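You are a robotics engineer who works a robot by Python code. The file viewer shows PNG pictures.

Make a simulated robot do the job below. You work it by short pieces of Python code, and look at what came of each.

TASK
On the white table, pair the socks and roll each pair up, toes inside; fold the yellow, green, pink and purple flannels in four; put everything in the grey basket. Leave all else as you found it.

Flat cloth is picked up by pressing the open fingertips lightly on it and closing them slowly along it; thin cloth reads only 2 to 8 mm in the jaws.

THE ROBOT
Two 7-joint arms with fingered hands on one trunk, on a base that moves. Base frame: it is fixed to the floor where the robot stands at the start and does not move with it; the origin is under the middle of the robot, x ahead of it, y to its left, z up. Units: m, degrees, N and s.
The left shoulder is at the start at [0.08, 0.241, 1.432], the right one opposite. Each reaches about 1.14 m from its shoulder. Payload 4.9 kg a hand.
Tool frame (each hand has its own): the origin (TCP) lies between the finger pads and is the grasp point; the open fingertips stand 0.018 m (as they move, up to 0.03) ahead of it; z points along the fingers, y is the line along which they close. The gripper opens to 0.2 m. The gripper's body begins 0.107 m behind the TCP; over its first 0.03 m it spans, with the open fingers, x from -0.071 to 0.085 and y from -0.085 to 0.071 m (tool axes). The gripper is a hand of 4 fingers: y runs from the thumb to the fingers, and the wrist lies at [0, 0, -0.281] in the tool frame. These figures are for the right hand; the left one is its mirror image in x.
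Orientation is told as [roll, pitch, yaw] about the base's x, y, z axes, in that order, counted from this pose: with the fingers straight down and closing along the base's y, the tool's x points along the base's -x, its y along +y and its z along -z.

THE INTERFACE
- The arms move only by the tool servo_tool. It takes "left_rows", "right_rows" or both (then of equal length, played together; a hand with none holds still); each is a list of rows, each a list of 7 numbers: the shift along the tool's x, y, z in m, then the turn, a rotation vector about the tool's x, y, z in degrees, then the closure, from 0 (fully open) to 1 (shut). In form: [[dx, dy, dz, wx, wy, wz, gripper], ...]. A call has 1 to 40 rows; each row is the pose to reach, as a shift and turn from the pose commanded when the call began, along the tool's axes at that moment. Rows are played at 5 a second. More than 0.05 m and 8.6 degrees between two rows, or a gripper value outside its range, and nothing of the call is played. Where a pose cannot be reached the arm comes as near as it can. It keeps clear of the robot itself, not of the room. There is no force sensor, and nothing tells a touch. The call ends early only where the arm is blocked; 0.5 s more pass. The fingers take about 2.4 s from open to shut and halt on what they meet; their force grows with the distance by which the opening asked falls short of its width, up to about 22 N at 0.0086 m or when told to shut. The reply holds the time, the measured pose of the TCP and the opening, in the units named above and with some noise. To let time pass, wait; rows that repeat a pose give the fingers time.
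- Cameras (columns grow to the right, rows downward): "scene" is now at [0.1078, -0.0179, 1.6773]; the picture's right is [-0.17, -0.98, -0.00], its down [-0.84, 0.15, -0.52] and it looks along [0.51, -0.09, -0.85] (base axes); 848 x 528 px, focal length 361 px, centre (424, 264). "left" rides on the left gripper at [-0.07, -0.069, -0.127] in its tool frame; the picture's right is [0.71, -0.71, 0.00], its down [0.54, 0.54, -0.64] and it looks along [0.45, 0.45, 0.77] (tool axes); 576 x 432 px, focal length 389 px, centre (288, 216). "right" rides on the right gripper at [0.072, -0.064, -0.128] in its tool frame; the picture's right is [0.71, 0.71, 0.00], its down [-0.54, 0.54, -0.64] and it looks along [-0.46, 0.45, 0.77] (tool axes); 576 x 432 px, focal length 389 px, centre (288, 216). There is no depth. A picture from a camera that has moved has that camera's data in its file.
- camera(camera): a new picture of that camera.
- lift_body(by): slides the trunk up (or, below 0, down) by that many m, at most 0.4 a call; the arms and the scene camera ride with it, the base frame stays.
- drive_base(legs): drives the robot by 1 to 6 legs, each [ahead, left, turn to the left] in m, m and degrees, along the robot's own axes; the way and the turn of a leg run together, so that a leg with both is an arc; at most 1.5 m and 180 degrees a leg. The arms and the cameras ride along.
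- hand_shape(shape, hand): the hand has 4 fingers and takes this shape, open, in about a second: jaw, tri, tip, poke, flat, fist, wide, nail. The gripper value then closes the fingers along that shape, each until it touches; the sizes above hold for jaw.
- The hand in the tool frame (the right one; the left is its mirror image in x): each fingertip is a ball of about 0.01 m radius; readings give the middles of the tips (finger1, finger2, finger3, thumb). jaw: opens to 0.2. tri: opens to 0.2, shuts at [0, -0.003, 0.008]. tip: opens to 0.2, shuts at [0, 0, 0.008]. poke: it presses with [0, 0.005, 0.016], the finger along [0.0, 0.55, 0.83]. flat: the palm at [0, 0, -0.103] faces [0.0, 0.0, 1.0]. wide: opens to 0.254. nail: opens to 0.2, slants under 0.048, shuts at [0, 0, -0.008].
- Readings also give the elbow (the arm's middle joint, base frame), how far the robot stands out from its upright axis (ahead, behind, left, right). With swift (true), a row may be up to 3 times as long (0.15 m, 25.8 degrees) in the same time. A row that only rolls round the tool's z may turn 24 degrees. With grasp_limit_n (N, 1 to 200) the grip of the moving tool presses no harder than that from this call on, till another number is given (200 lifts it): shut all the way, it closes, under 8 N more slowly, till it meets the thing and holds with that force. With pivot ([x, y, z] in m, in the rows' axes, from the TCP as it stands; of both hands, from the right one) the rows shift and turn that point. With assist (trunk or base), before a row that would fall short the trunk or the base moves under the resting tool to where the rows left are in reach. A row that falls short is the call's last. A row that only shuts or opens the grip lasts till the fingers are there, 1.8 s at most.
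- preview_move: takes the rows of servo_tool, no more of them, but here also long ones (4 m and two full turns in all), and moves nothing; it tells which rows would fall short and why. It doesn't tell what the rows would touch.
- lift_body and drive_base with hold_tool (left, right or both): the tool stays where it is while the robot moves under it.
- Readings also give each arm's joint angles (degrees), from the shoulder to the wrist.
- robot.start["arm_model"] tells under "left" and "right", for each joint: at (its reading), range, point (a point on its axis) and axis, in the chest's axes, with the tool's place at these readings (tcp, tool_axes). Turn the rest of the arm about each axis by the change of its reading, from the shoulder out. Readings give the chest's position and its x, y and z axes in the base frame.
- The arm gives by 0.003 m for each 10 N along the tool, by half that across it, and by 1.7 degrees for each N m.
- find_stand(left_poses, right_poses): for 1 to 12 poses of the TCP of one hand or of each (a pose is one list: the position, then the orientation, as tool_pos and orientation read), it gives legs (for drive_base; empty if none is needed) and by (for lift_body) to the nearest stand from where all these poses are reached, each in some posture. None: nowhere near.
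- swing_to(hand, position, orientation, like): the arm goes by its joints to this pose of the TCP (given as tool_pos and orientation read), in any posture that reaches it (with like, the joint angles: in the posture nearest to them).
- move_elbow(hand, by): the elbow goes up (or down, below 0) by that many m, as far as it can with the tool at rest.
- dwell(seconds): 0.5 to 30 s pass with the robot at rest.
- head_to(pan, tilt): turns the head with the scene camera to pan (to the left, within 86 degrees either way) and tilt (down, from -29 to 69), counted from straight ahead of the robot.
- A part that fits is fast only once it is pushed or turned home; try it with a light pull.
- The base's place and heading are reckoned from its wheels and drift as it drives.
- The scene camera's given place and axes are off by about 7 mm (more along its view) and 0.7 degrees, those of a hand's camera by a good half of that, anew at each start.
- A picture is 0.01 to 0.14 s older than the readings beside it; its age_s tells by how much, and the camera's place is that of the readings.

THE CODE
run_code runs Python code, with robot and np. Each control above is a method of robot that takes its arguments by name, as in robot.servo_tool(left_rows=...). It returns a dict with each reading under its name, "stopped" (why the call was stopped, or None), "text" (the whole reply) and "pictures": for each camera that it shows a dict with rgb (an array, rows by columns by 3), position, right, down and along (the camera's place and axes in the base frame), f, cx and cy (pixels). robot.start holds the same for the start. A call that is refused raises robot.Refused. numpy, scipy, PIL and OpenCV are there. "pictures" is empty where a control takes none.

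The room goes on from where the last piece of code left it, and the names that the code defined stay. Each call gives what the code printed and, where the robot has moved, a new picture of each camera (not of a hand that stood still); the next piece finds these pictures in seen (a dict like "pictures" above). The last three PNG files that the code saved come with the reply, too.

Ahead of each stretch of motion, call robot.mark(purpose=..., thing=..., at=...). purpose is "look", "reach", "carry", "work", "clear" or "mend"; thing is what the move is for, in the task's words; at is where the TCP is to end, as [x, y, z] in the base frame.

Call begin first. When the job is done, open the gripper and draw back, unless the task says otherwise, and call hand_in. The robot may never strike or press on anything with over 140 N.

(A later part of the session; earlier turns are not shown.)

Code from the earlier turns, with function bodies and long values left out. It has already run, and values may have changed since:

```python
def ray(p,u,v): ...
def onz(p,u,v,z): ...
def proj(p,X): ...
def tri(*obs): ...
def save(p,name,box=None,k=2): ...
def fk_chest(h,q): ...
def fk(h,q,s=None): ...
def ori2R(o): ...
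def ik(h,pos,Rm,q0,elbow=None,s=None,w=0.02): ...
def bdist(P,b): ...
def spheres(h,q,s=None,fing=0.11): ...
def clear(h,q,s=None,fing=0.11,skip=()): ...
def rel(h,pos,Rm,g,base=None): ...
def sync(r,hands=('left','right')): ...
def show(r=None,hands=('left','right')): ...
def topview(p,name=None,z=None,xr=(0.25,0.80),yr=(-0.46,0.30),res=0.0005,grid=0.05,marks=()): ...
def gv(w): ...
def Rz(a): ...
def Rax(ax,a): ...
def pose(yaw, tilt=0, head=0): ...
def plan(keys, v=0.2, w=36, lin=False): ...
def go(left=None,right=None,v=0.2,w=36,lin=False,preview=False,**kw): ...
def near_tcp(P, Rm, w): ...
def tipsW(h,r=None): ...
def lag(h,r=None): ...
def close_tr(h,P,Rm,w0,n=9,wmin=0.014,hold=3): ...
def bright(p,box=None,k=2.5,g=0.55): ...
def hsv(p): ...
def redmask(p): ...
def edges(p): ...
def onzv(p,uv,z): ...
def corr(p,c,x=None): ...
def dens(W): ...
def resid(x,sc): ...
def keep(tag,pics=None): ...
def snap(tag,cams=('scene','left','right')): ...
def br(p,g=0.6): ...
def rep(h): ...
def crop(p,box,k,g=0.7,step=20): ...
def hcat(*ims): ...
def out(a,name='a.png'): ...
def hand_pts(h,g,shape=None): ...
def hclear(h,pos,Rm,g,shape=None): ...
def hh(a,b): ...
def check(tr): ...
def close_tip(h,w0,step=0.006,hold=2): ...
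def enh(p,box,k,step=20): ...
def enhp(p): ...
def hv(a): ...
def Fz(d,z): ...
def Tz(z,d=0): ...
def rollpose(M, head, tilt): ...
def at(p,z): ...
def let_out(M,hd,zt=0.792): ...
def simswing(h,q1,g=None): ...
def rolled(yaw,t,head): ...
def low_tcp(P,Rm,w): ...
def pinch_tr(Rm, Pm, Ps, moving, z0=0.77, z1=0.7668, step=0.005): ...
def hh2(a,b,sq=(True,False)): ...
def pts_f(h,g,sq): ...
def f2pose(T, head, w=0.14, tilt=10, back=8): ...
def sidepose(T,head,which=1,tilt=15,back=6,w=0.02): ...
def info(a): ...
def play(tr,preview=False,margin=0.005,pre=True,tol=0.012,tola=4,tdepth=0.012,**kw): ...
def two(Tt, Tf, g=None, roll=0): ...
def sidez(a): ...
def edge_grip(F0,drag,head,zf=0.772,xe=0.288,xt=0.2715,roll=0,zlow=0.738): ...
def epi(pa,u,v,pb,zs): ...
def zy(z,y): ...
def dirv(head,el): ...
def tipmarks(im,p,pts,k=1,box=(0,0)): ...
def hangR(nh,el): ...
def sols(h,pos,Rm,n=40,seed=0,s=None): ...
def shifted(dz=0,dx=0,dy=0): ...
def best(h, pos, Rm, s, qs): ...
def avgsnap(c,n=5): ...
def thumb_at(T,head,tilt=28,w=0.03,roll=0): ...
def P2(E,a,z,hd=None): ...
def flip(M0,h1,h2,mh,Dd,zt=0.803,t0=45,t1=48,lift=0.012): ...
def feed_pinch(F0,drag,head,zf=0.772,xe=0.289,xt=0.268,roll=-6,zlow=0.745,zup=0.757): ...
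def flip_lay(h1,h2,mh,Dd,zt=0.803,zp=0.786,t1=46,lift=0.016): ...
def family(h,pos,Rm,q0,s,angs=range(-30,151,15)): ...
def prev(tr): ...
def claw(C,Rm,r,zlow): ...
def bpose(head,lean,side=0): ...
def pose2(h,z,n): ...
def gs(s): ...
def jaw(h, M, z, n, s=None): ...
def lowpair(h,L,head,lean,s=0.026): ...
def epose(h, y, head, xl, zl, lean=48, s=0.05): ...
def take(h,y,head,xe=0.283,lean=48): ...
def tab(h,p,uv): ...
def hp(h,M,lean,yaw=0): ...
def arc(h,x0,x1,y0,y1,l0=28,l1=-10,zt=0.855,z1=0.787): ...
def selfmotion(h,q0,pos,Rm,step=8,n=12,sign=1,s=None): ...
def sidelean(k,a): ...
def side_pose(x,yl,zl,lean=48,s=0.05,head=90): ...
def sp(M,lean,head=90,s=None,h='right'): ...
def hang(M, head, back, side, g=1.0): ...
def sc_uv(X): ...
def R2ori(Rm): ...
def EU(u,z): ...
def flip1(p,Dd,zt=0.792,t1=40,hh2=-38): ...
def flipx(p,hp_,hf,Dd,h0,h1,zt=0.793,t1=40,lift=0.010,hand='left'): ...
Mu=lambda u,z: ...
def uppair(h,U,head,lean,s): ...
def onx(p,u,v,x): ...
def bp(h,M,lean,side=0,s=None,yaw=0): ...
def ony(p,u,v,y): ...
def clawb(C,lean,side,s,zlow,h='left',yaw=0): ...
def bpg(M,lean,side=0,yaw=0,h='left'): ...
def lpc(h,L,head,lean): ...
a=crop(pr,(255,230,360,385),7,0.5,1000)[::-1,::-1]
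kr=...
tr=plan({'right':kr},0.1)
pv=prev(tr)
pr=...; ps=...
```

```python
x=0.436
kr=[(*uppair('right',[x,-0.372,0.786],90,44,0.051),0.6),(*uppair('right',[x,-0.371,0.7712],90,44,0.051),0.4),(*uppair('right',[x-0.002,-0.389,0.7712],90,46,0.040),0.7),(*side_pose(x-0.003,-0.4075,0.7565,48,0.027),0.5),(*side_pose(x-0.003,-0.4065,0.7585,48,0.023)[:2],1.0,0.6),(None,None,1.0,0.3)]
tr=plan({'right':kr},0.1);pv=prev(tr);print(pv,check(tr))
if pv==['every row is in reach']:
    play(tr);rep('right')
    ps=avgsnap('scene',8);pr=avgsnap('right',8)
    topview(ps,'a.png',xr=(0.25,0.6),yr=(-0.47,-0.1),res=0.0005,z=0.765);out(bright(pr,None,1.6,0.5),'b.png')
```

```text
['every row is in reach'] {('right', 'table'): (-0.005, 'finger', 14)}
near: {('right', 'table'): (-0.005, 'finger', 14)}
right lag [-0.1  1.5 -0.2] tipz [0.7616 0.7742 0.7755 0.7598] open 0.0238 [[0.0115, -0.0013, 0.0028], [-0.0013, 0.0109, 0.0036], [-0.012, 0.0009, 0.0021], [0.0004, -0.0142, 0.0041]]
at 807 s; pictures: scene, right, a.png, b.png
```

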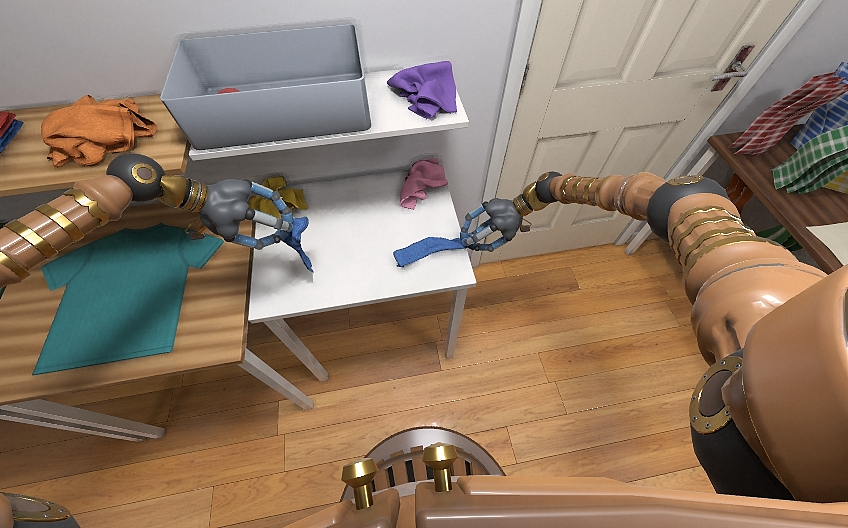

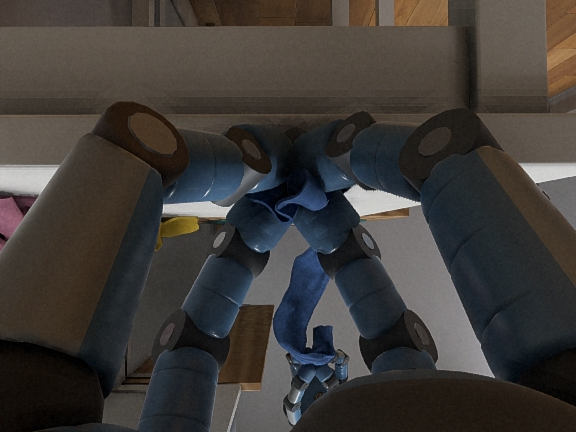

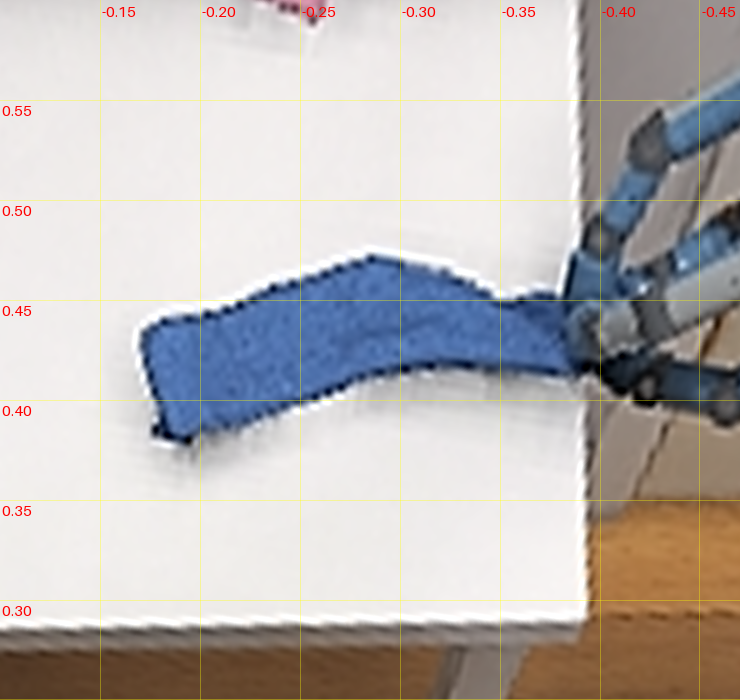

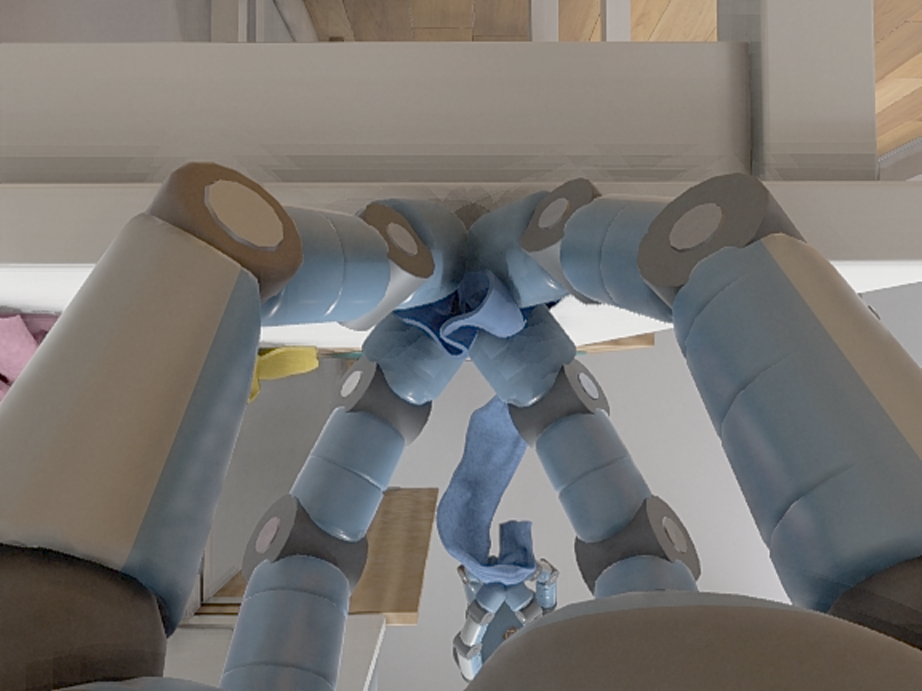

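```python
def spn(M,lean,head): 
    k=sp(M,lean,head);return (k[0],k[1],1.0)
kl=[bpg([0.332,0.078,0.985],16,24,-40),bpg([0.345,0.066,0.945],16,20,-30),bpg([0.405,0.012,0.895],17,18,0),bpg([0.462,-0.040,0.835],18,17,32),bpg([0.492,-0.068,0.803],20,18,55)]
kr=[spn([0.43,-0.375,0.86],46,90),spn([0.41,-0.33,0.97],45,90),spn([0.39,-0.30,1.06],45,90),spn([0.385,-0.30,1.085],45,90),spn([0.385,-0.30,1.085],45,90)]
tr=plan({'left':kl,'right':kr},0.12);pv=prev(tr);print(pv,check(tr),len(tr['left']))
if pv==['every row is in reach']:
    go(left=kl[:3],right=kr[:3],v=0.12)
    ps=avgsnap('scene',8);pr=avgsnap('right',8);pl=avgsnap('left',8)
    out(crop(ps,(250,140,490,330),4.5,0.6),'a.png');out(hcat(bright(pl,None,1.3,0.55),bright(pr,None,1.3,0.55)),'b.png')
```

```text
['every row is in reach'] {('left', 'table'): (0.024, 'finger', 25), ('right', 'table'): (0.002, 'finger', 0)} 26
near: {('right', 'table'): (0.002, 'finger', 0)}
at 817 s; pictures: scene, right, left, a.png, b.png
```

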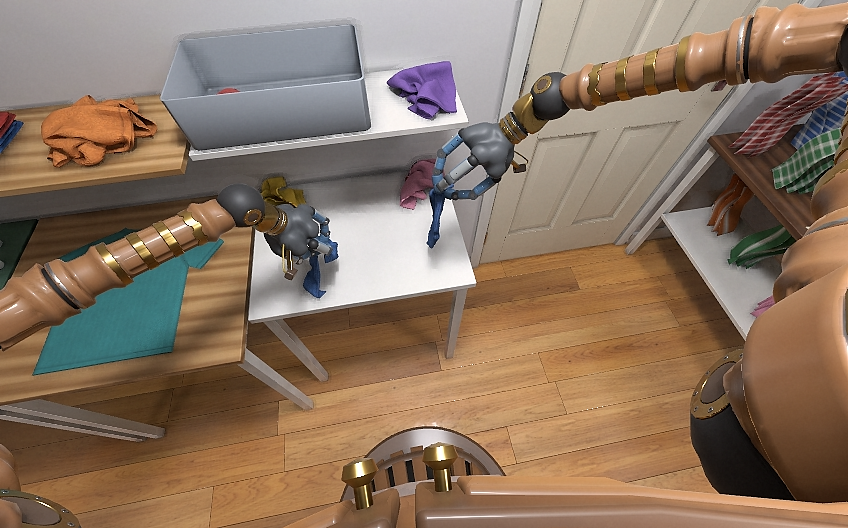

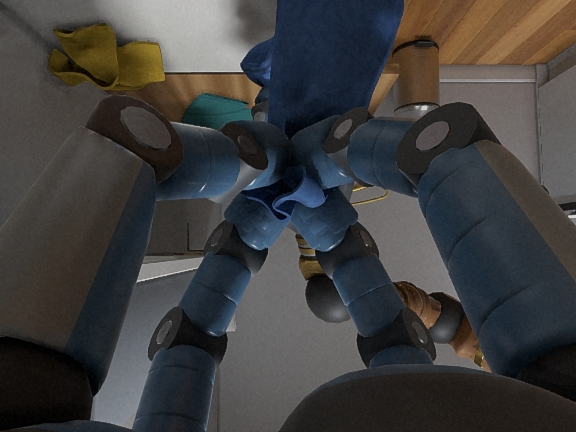

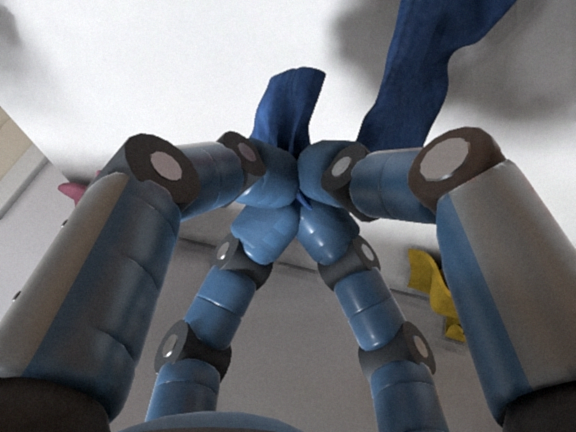

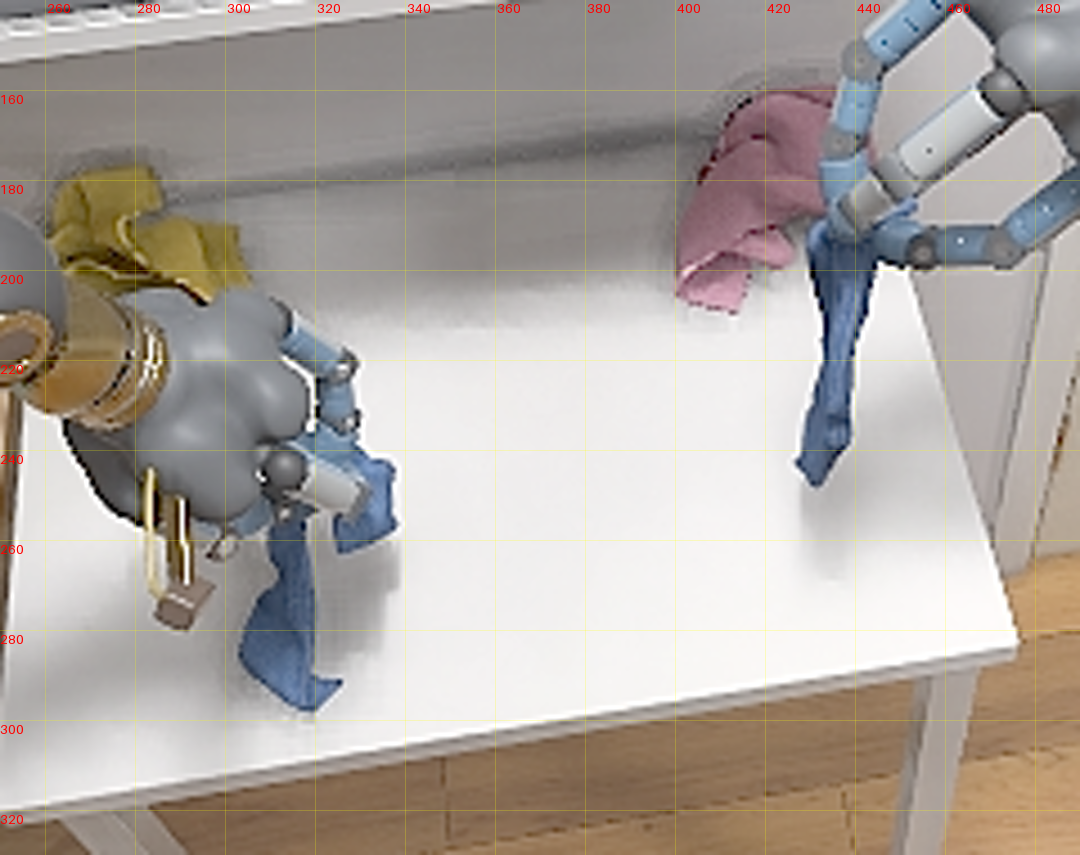

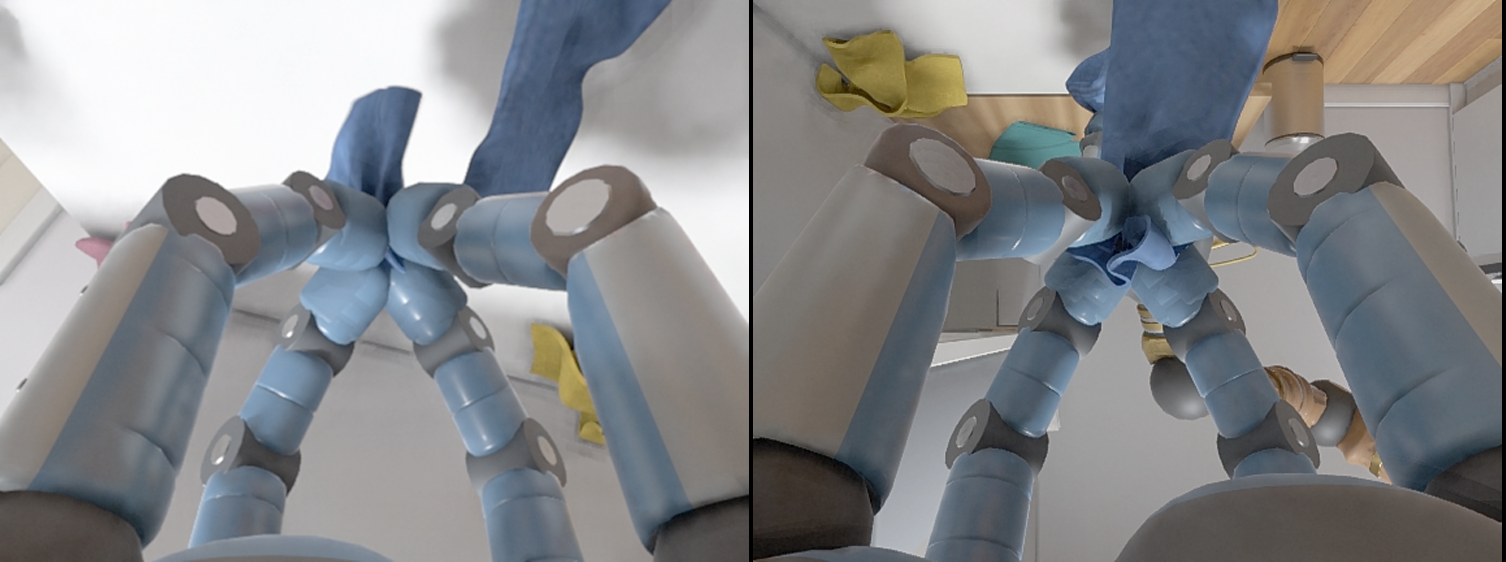

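```python
kl=[bpg([0.335,0.06,0.975],16,22,-25),bpg([0.250,0.105,0.975],14,24,-40),bpg([0.250,0.105,0.935],14,24,-38)]
tr=plan({'left':kl},0.12);pv=prev(tr);print(pv,check(tr),len(tr['left']))
if pv==['every row is in reach']:
    play(tr)
    ps=avgsnap('scene',8);pl=avgsnap('left',8)
    out(crop(ps,(220,170,460,370),4.5,0.6),'a.png');out(bright(pl,None,1.3,0.55),'b.png')
```

```text
['every row is in reach'] {} 12
at 824 s; pictures: scene, left, a.png, b.png
```

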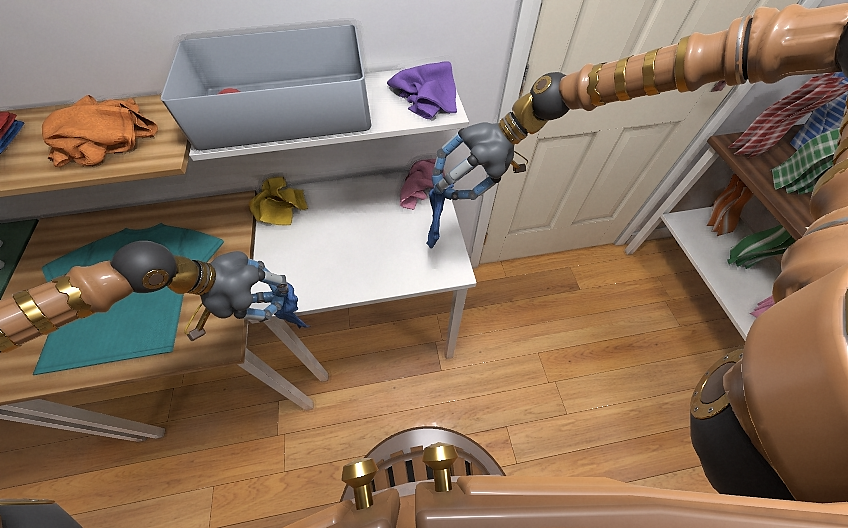

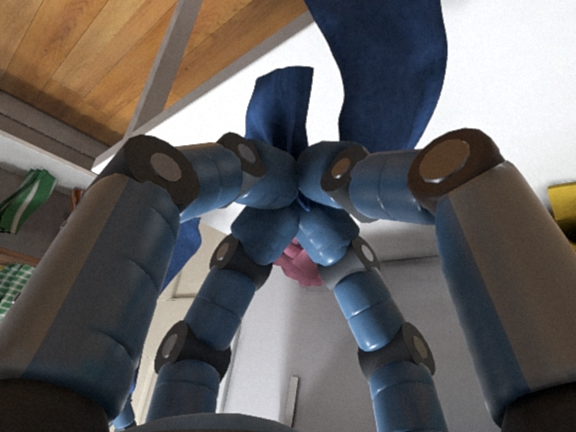

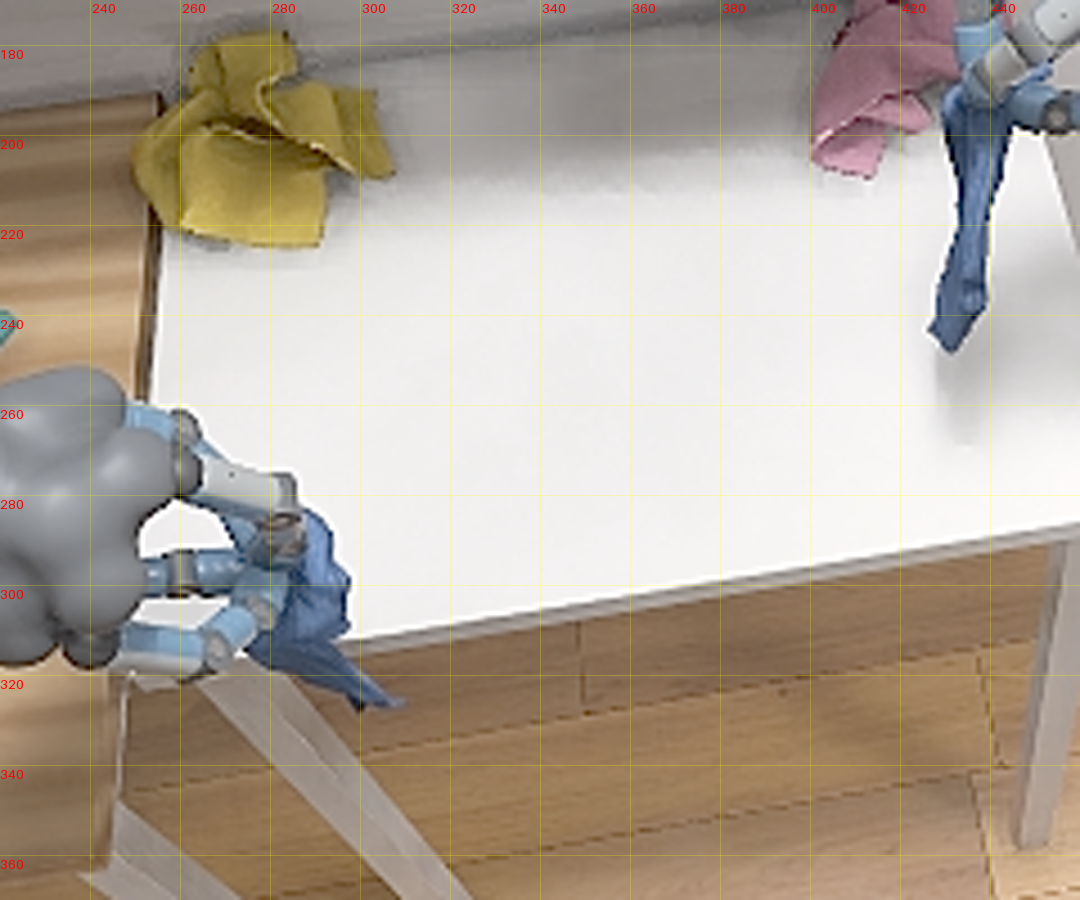

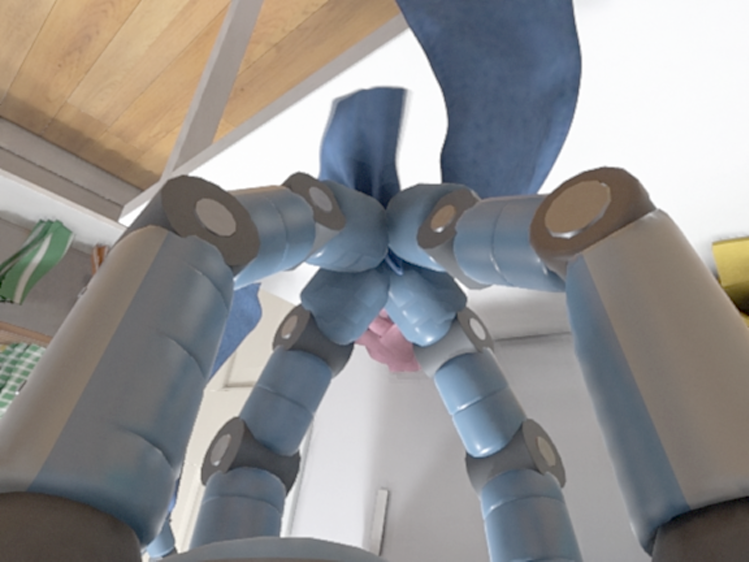

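```python
kl=[bpg([0.302,0.070,0.925],16,22,-18),bpg([0.362,0.022,0.882],17,18,8),bpg([0.415,-0.018,0.832],18,17,35),bpg([0.438,-0.036,0.806],22,18,55)]
tr=plan({'left':kl},0.1);pv=prev(tr);print(pv,check(tr),len(tr['left']))
if pv==['every row is in reach']:
    play(tr)
    ps=avgsnap('scene',8);pl=avgsnap('left',8)
    out(crop(ps,(220,170,460,370),4.5,0.6),'a.png');out(bright(pl,None,1.5,0.55),'b.png')
```

```text
['every row is in reach'] {} 17
at 833 s; pictures: scene, left, a.png, b.png
```

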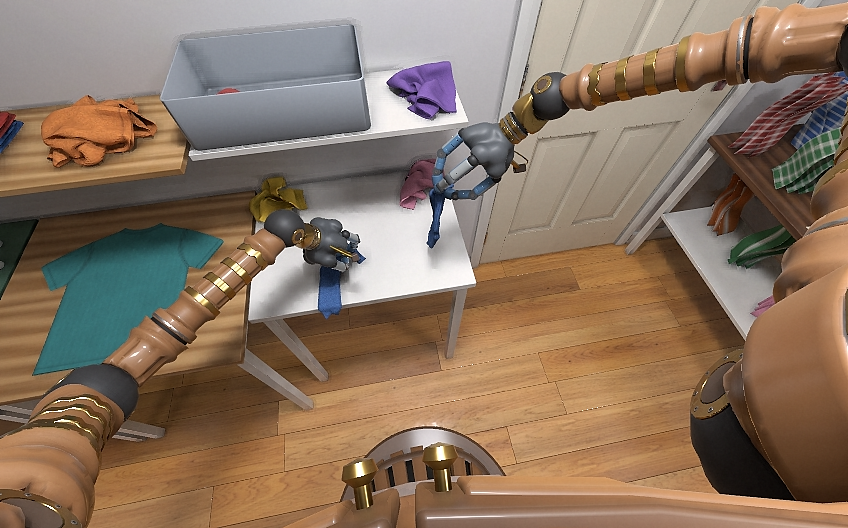

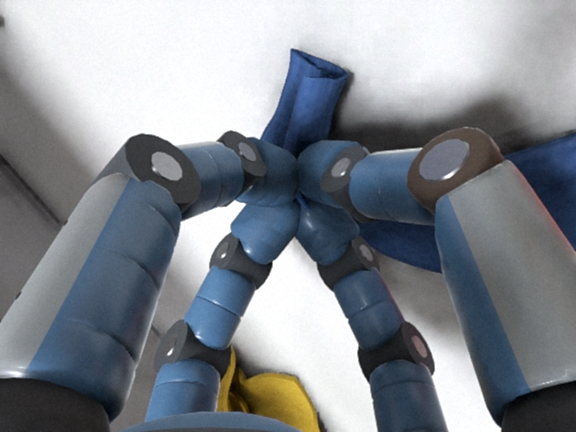

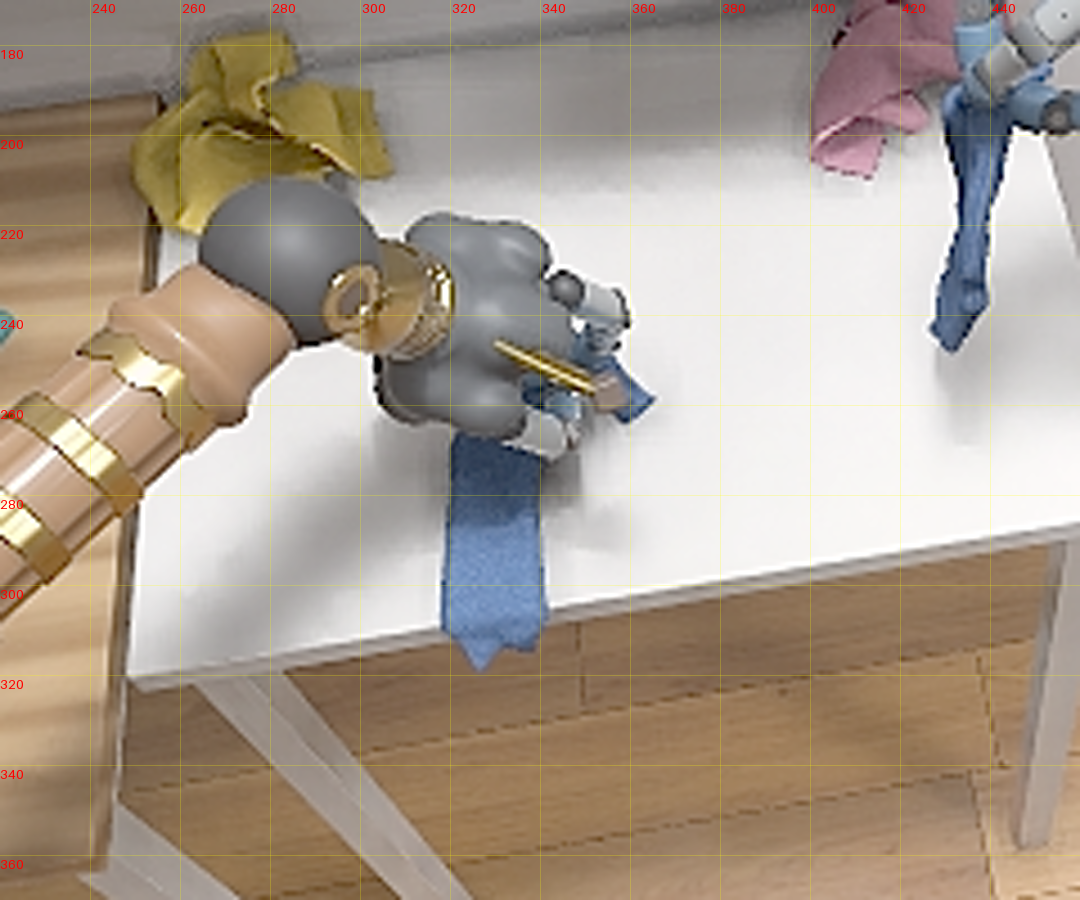

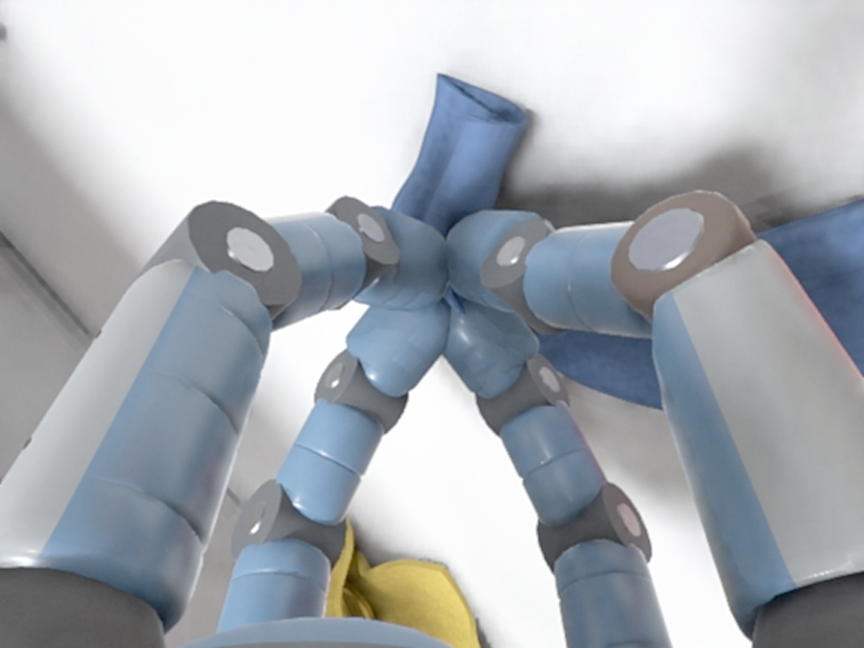

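```python
kl=[bpg([0.446,-0.030,0.786],22,18,66),(*bp('left',[0.446,-0.030,0.792],22,18,s=0.036,yaw=66),0.5),bp('left',[0.43,-0.02,0.86],24,22,s=0.036,yaw=25)]
tr=plan({'left':kl},0.1,w=45);pv=prev(tr);print(pv,check(tr),len(tr['left']))
if pv==['every row is in reach']:
    play(tr)
    ps=avgsnap('scene',8);pl=avgsnap('left',8)
    topview(ps,'a.png',xr=(0.22,0.6),yr=(-0.2,0.15),res=0.0005,z=0.767);out(bright(pl,None,1.5,0.55),'b.png');topview(pl,'c.png',xr=(0.35,0.6),yr=(-0.15,0.1),res=0.0004,z=0.77)
```

```text
['every row is in reach'] {('left', 'table'): (0.005, 'finger', 2)} 10
near: {('left', 'table'): (0.005, 'finger', 2)}
at 839 s; pictures: scene, left, a.png, b.png, c.png
```

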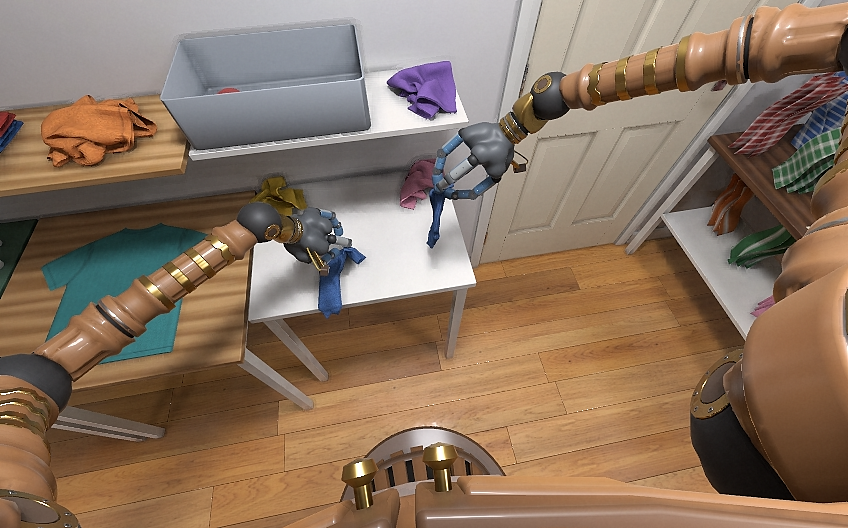

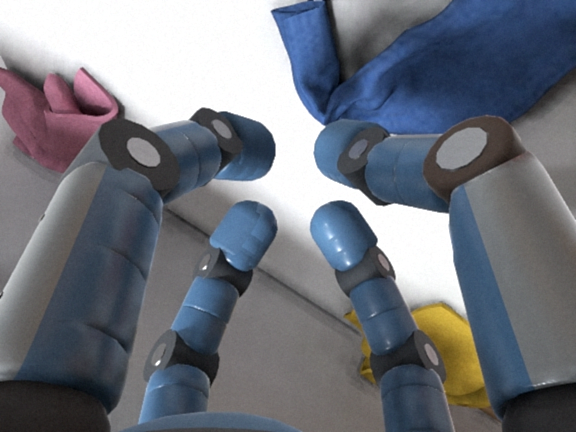

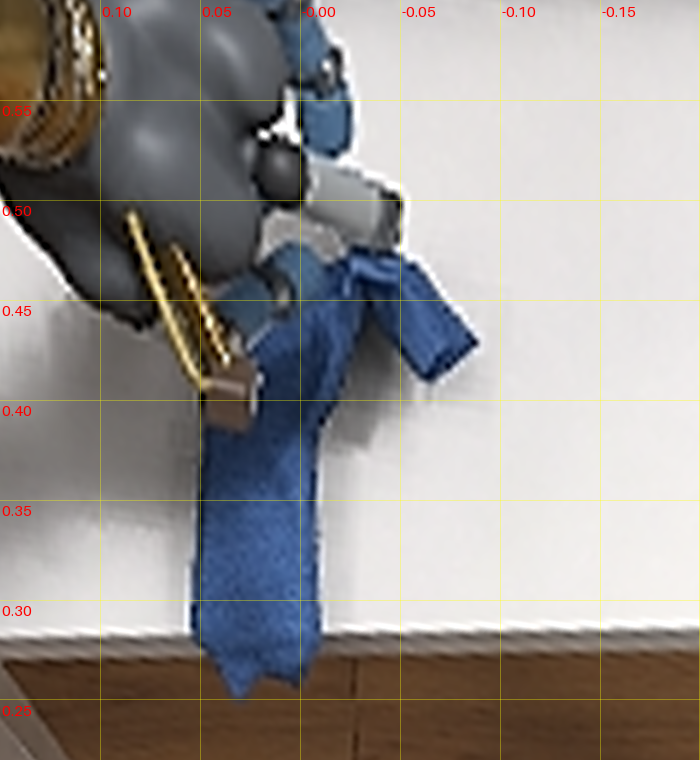

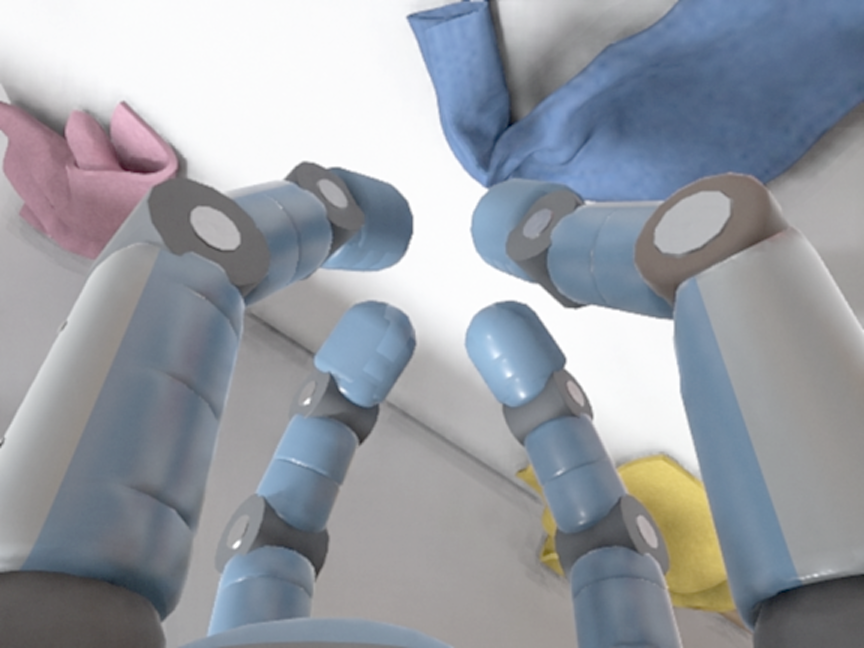

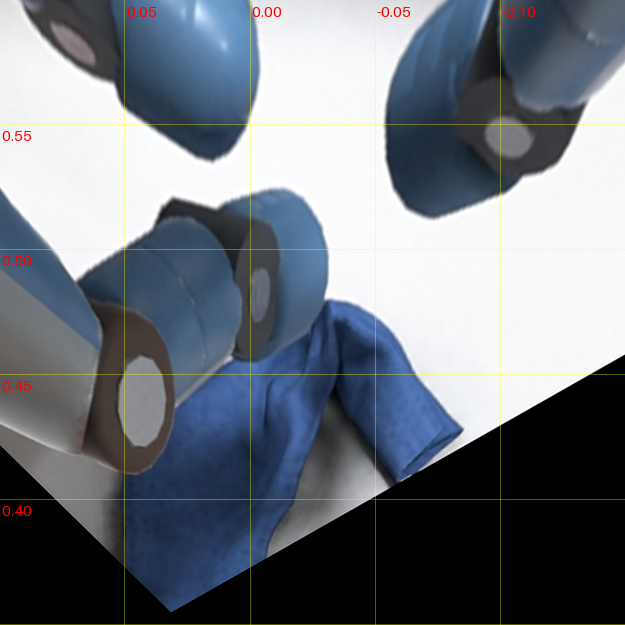

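```python
kl=[lpc('left',[0.430,-0.060,0.815],-85,30),(*lpc('left',[0.431,-0.066,0.772],-95,32),0.7),lpc('left',[0.470,-0.084,0.772],-62,34),lpc('left',[0.512,-0.072,0.772],-32,36),lpc('left',[0.533,-0.076,0.772],-26,38),(*lpc('left',[0.50,-0.03,0.84],-40,40),0.8),lowpair('left',[0.40,0.14,0.90],-65,42,0.05)]
tr=plan({'left':kl},0.1,w=45);pv=prev(tr);print(pv,check(tr),len(tr['left']))
if pv==['every row is in reach']:
    play(tr)
    ps=avgsnap('scene',8);pl=avgsnap('left',8)
    topview(ps,'a.png',xr=(0.22,0.6),yr=(-0.2,0.15),res=0.0005,z=0.767);out(bright(pl,None,1.7,0.55),'b.png')
```

```text
['every row is in reach'] {('left', 'table'): (-0.003, 'finger', 15)} 42
near: {('left', 'table'): (-0.003, 'finger', 15)}
at 849 s; pictures: scene, left, a.png, b.png
```

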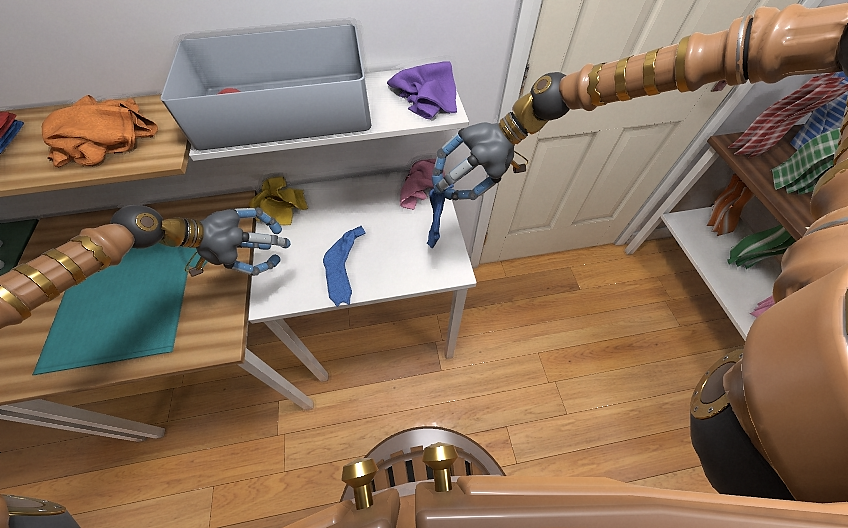

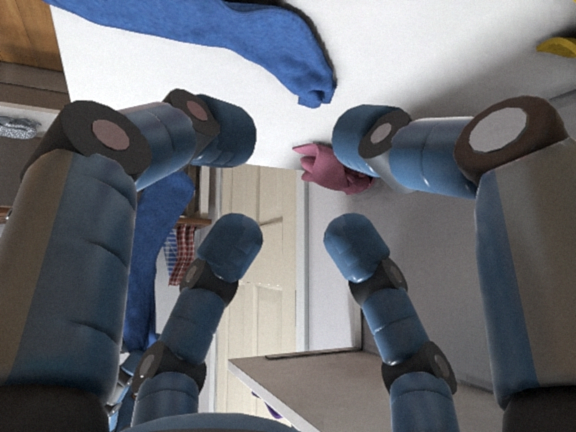

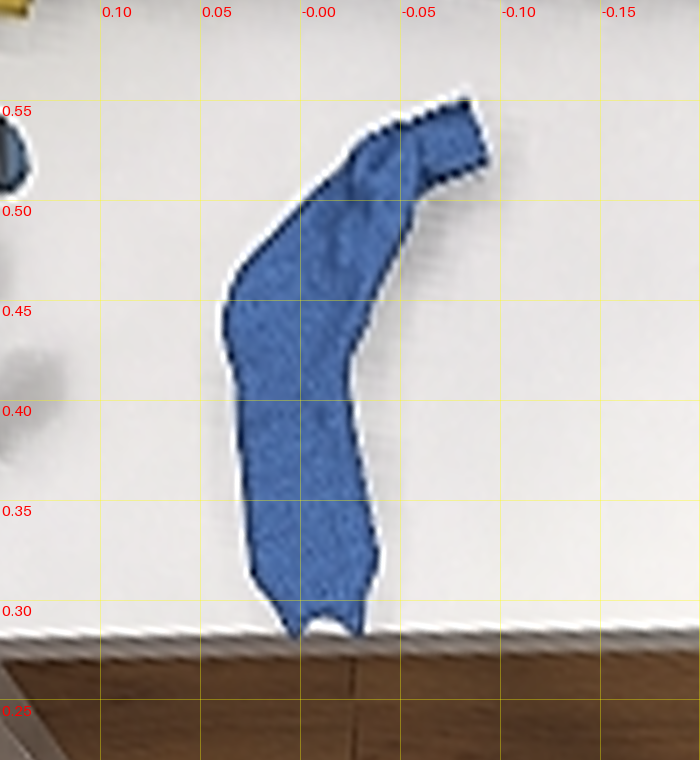

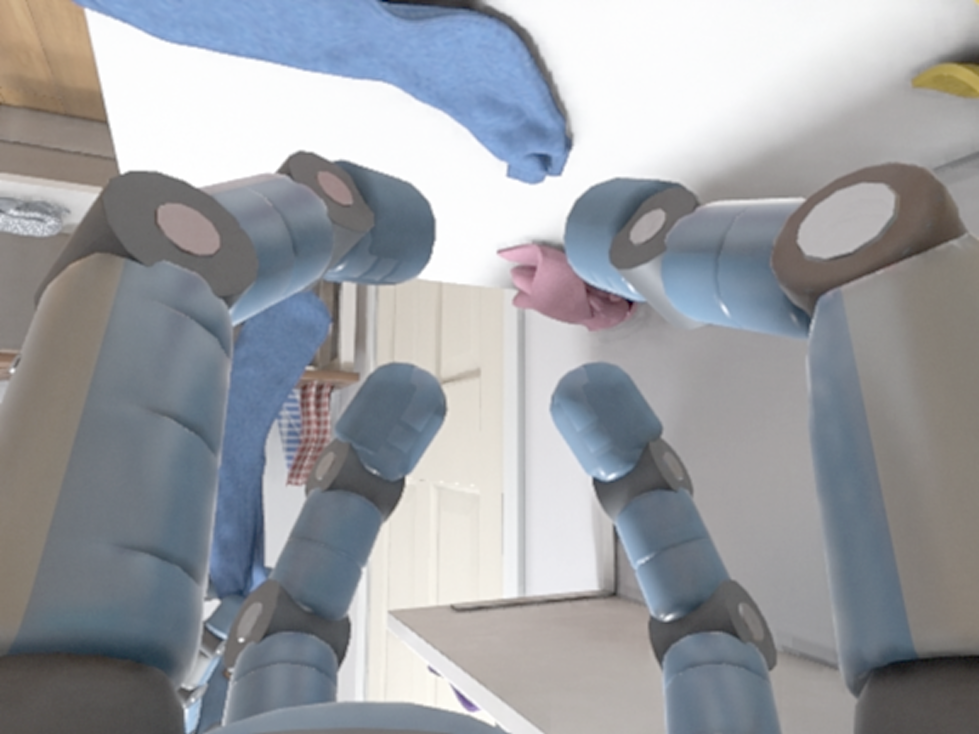

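```python
pl=avgsnap('left',12);ps=avgsnap('scene',12);pr=avgsnap('right',6)
out(hcat(crop(pl,(110,160,220,370),4.5,0.5),crop(ps,(415,180,460,255),12,0.6,10)),'a.png')
print(tipsW('right').mean(0),tri((pl,180,173),(ps,431,247)),tri((pl,193,187),(ps,428,242)))
```

```text
[ 0.3912 -0.2997  1.0605] (array([ 0.4167, -0.281 ,  0.8117]), [0.0106, 0.0106]) (array([ 0.4298, -0.2729,  0.829 ]), [0.0157, 0.0157])
at 849 s; pictures: a.png
```

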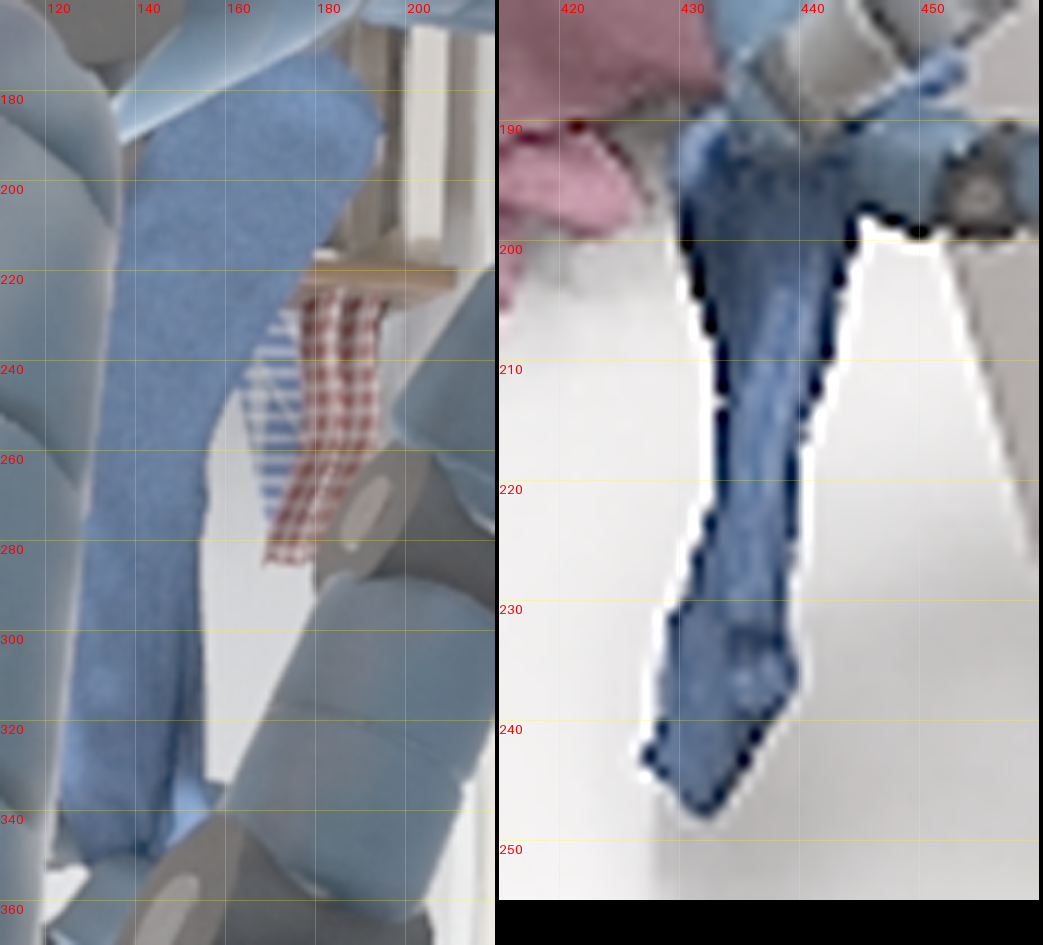

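```python
def bpr(M,lean,side=0,yaw=0,s=None):
    k=bp('right',M,lean,side,s=s,yaw=yaw);return k
kr=[bpr([0.30,-0.14,1.075],12,-32,35),bpr([0.255,0.012,1.05],14,-14,-10),bpr([0.258,0.016,1.012],14,-14,-12)]
kr2=[bpr([0.31,0.008,0.995],10,-16,-12),bpr([0.40,-0.012,0.945],4,-22,-14),bpr([0.48,-0.045,0.865],2,-32,-20),bpr([0.537,-0.069,0.788],4,-40,-26)]
tr=plan({'right':kr+kr2},0.15,w=40);pv=prev(tr);print(pv,check(tr),len(tr['right']))
if pv==['every row is in reach']:
    go(right=kr,v=0.15,w=40)
    ps=avgsnap('scene',8);pl=avgsnap('left',6);pr=avgsnap('right',6)
    out(crop(ps,(250,190,450,370),5,0.6),'a.png');out(hcat(bright(pl,None,1.3,0.55),bright(pr,None,1.3,0.55)),'b.png')
```

```text
['every row is in reach'] {('right', 'shelf'): (0.001, 'wrist', 25), ('right', 'table'): (0.007, 'finger', 28)} 29
at 854 s; pictures: scene, right, a.png, b.png
```

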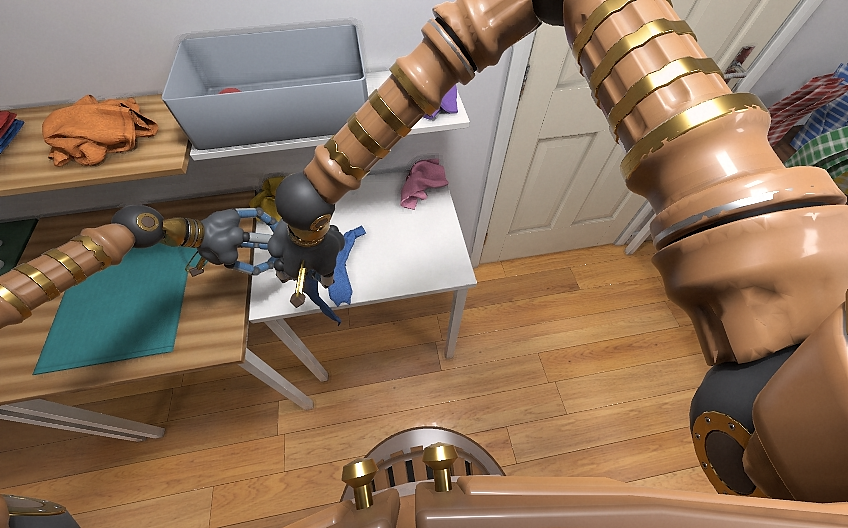

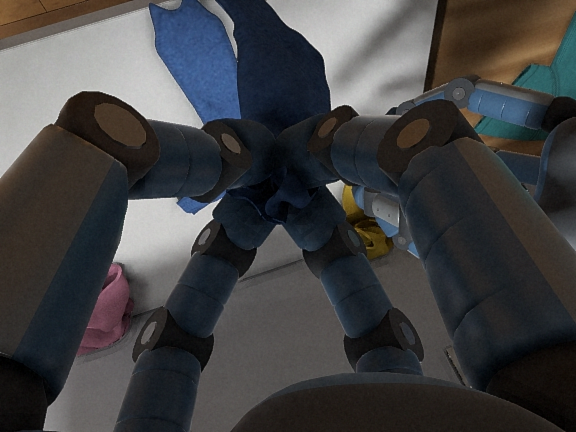

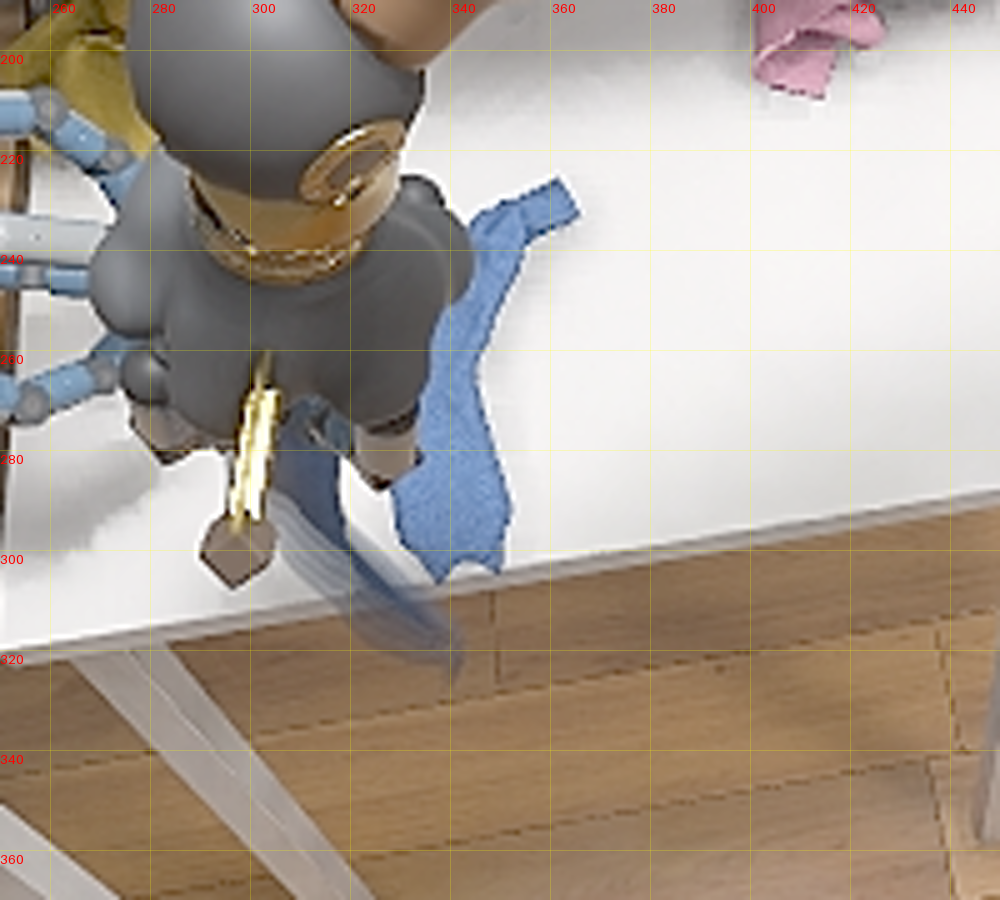

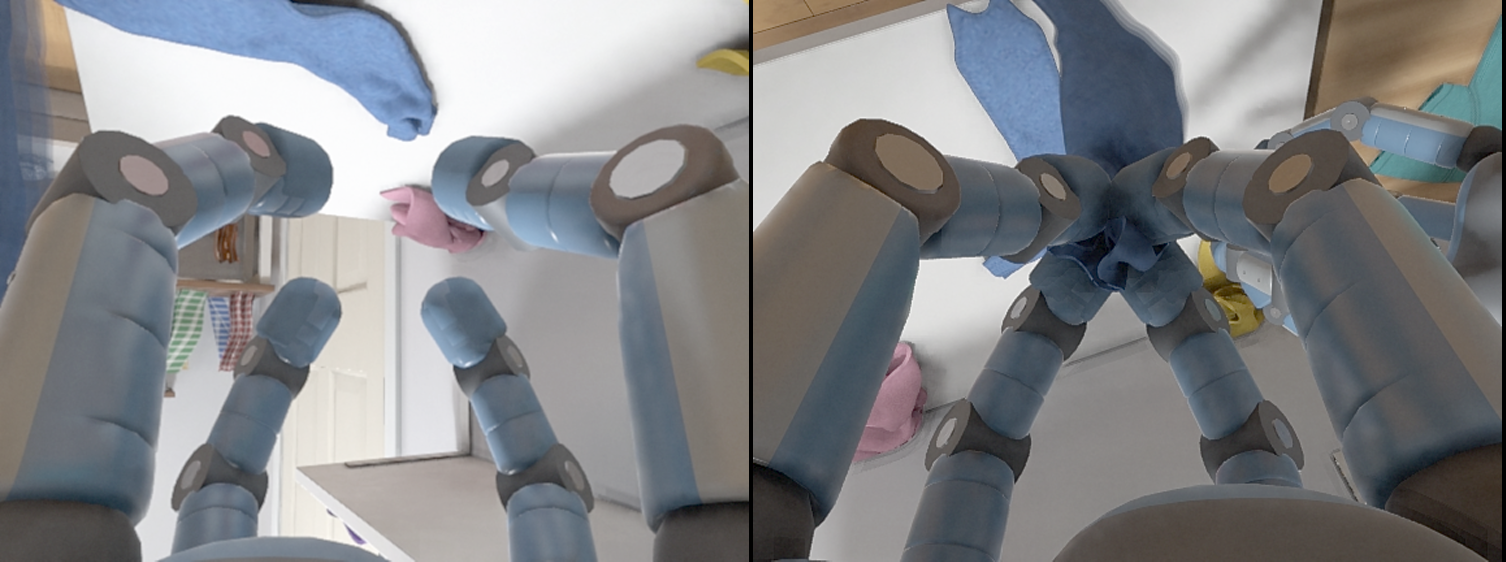

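```python
import time;time.sleep(2.5)
ps=avgsnap('scene',6);pl=avgsnap('left',4);pr=avgsnap('right',4)
out(hcat(crop(ps,(290,260,370,340),9,0.6,10),crop(pr,(140,0,360,160),3.5,0.45)),'a.png')
for z in(0.73,0.75,0.77): print(z,onz(ps,341,324,z).round(3))
```

```text
0.73 [0.245 0.004 0.73 ]
0.75 [0.236 0.    0.75 ]
0.77 [ 0.227 -0.003  0.77 ]
at 858 s; pictures: a.png
```

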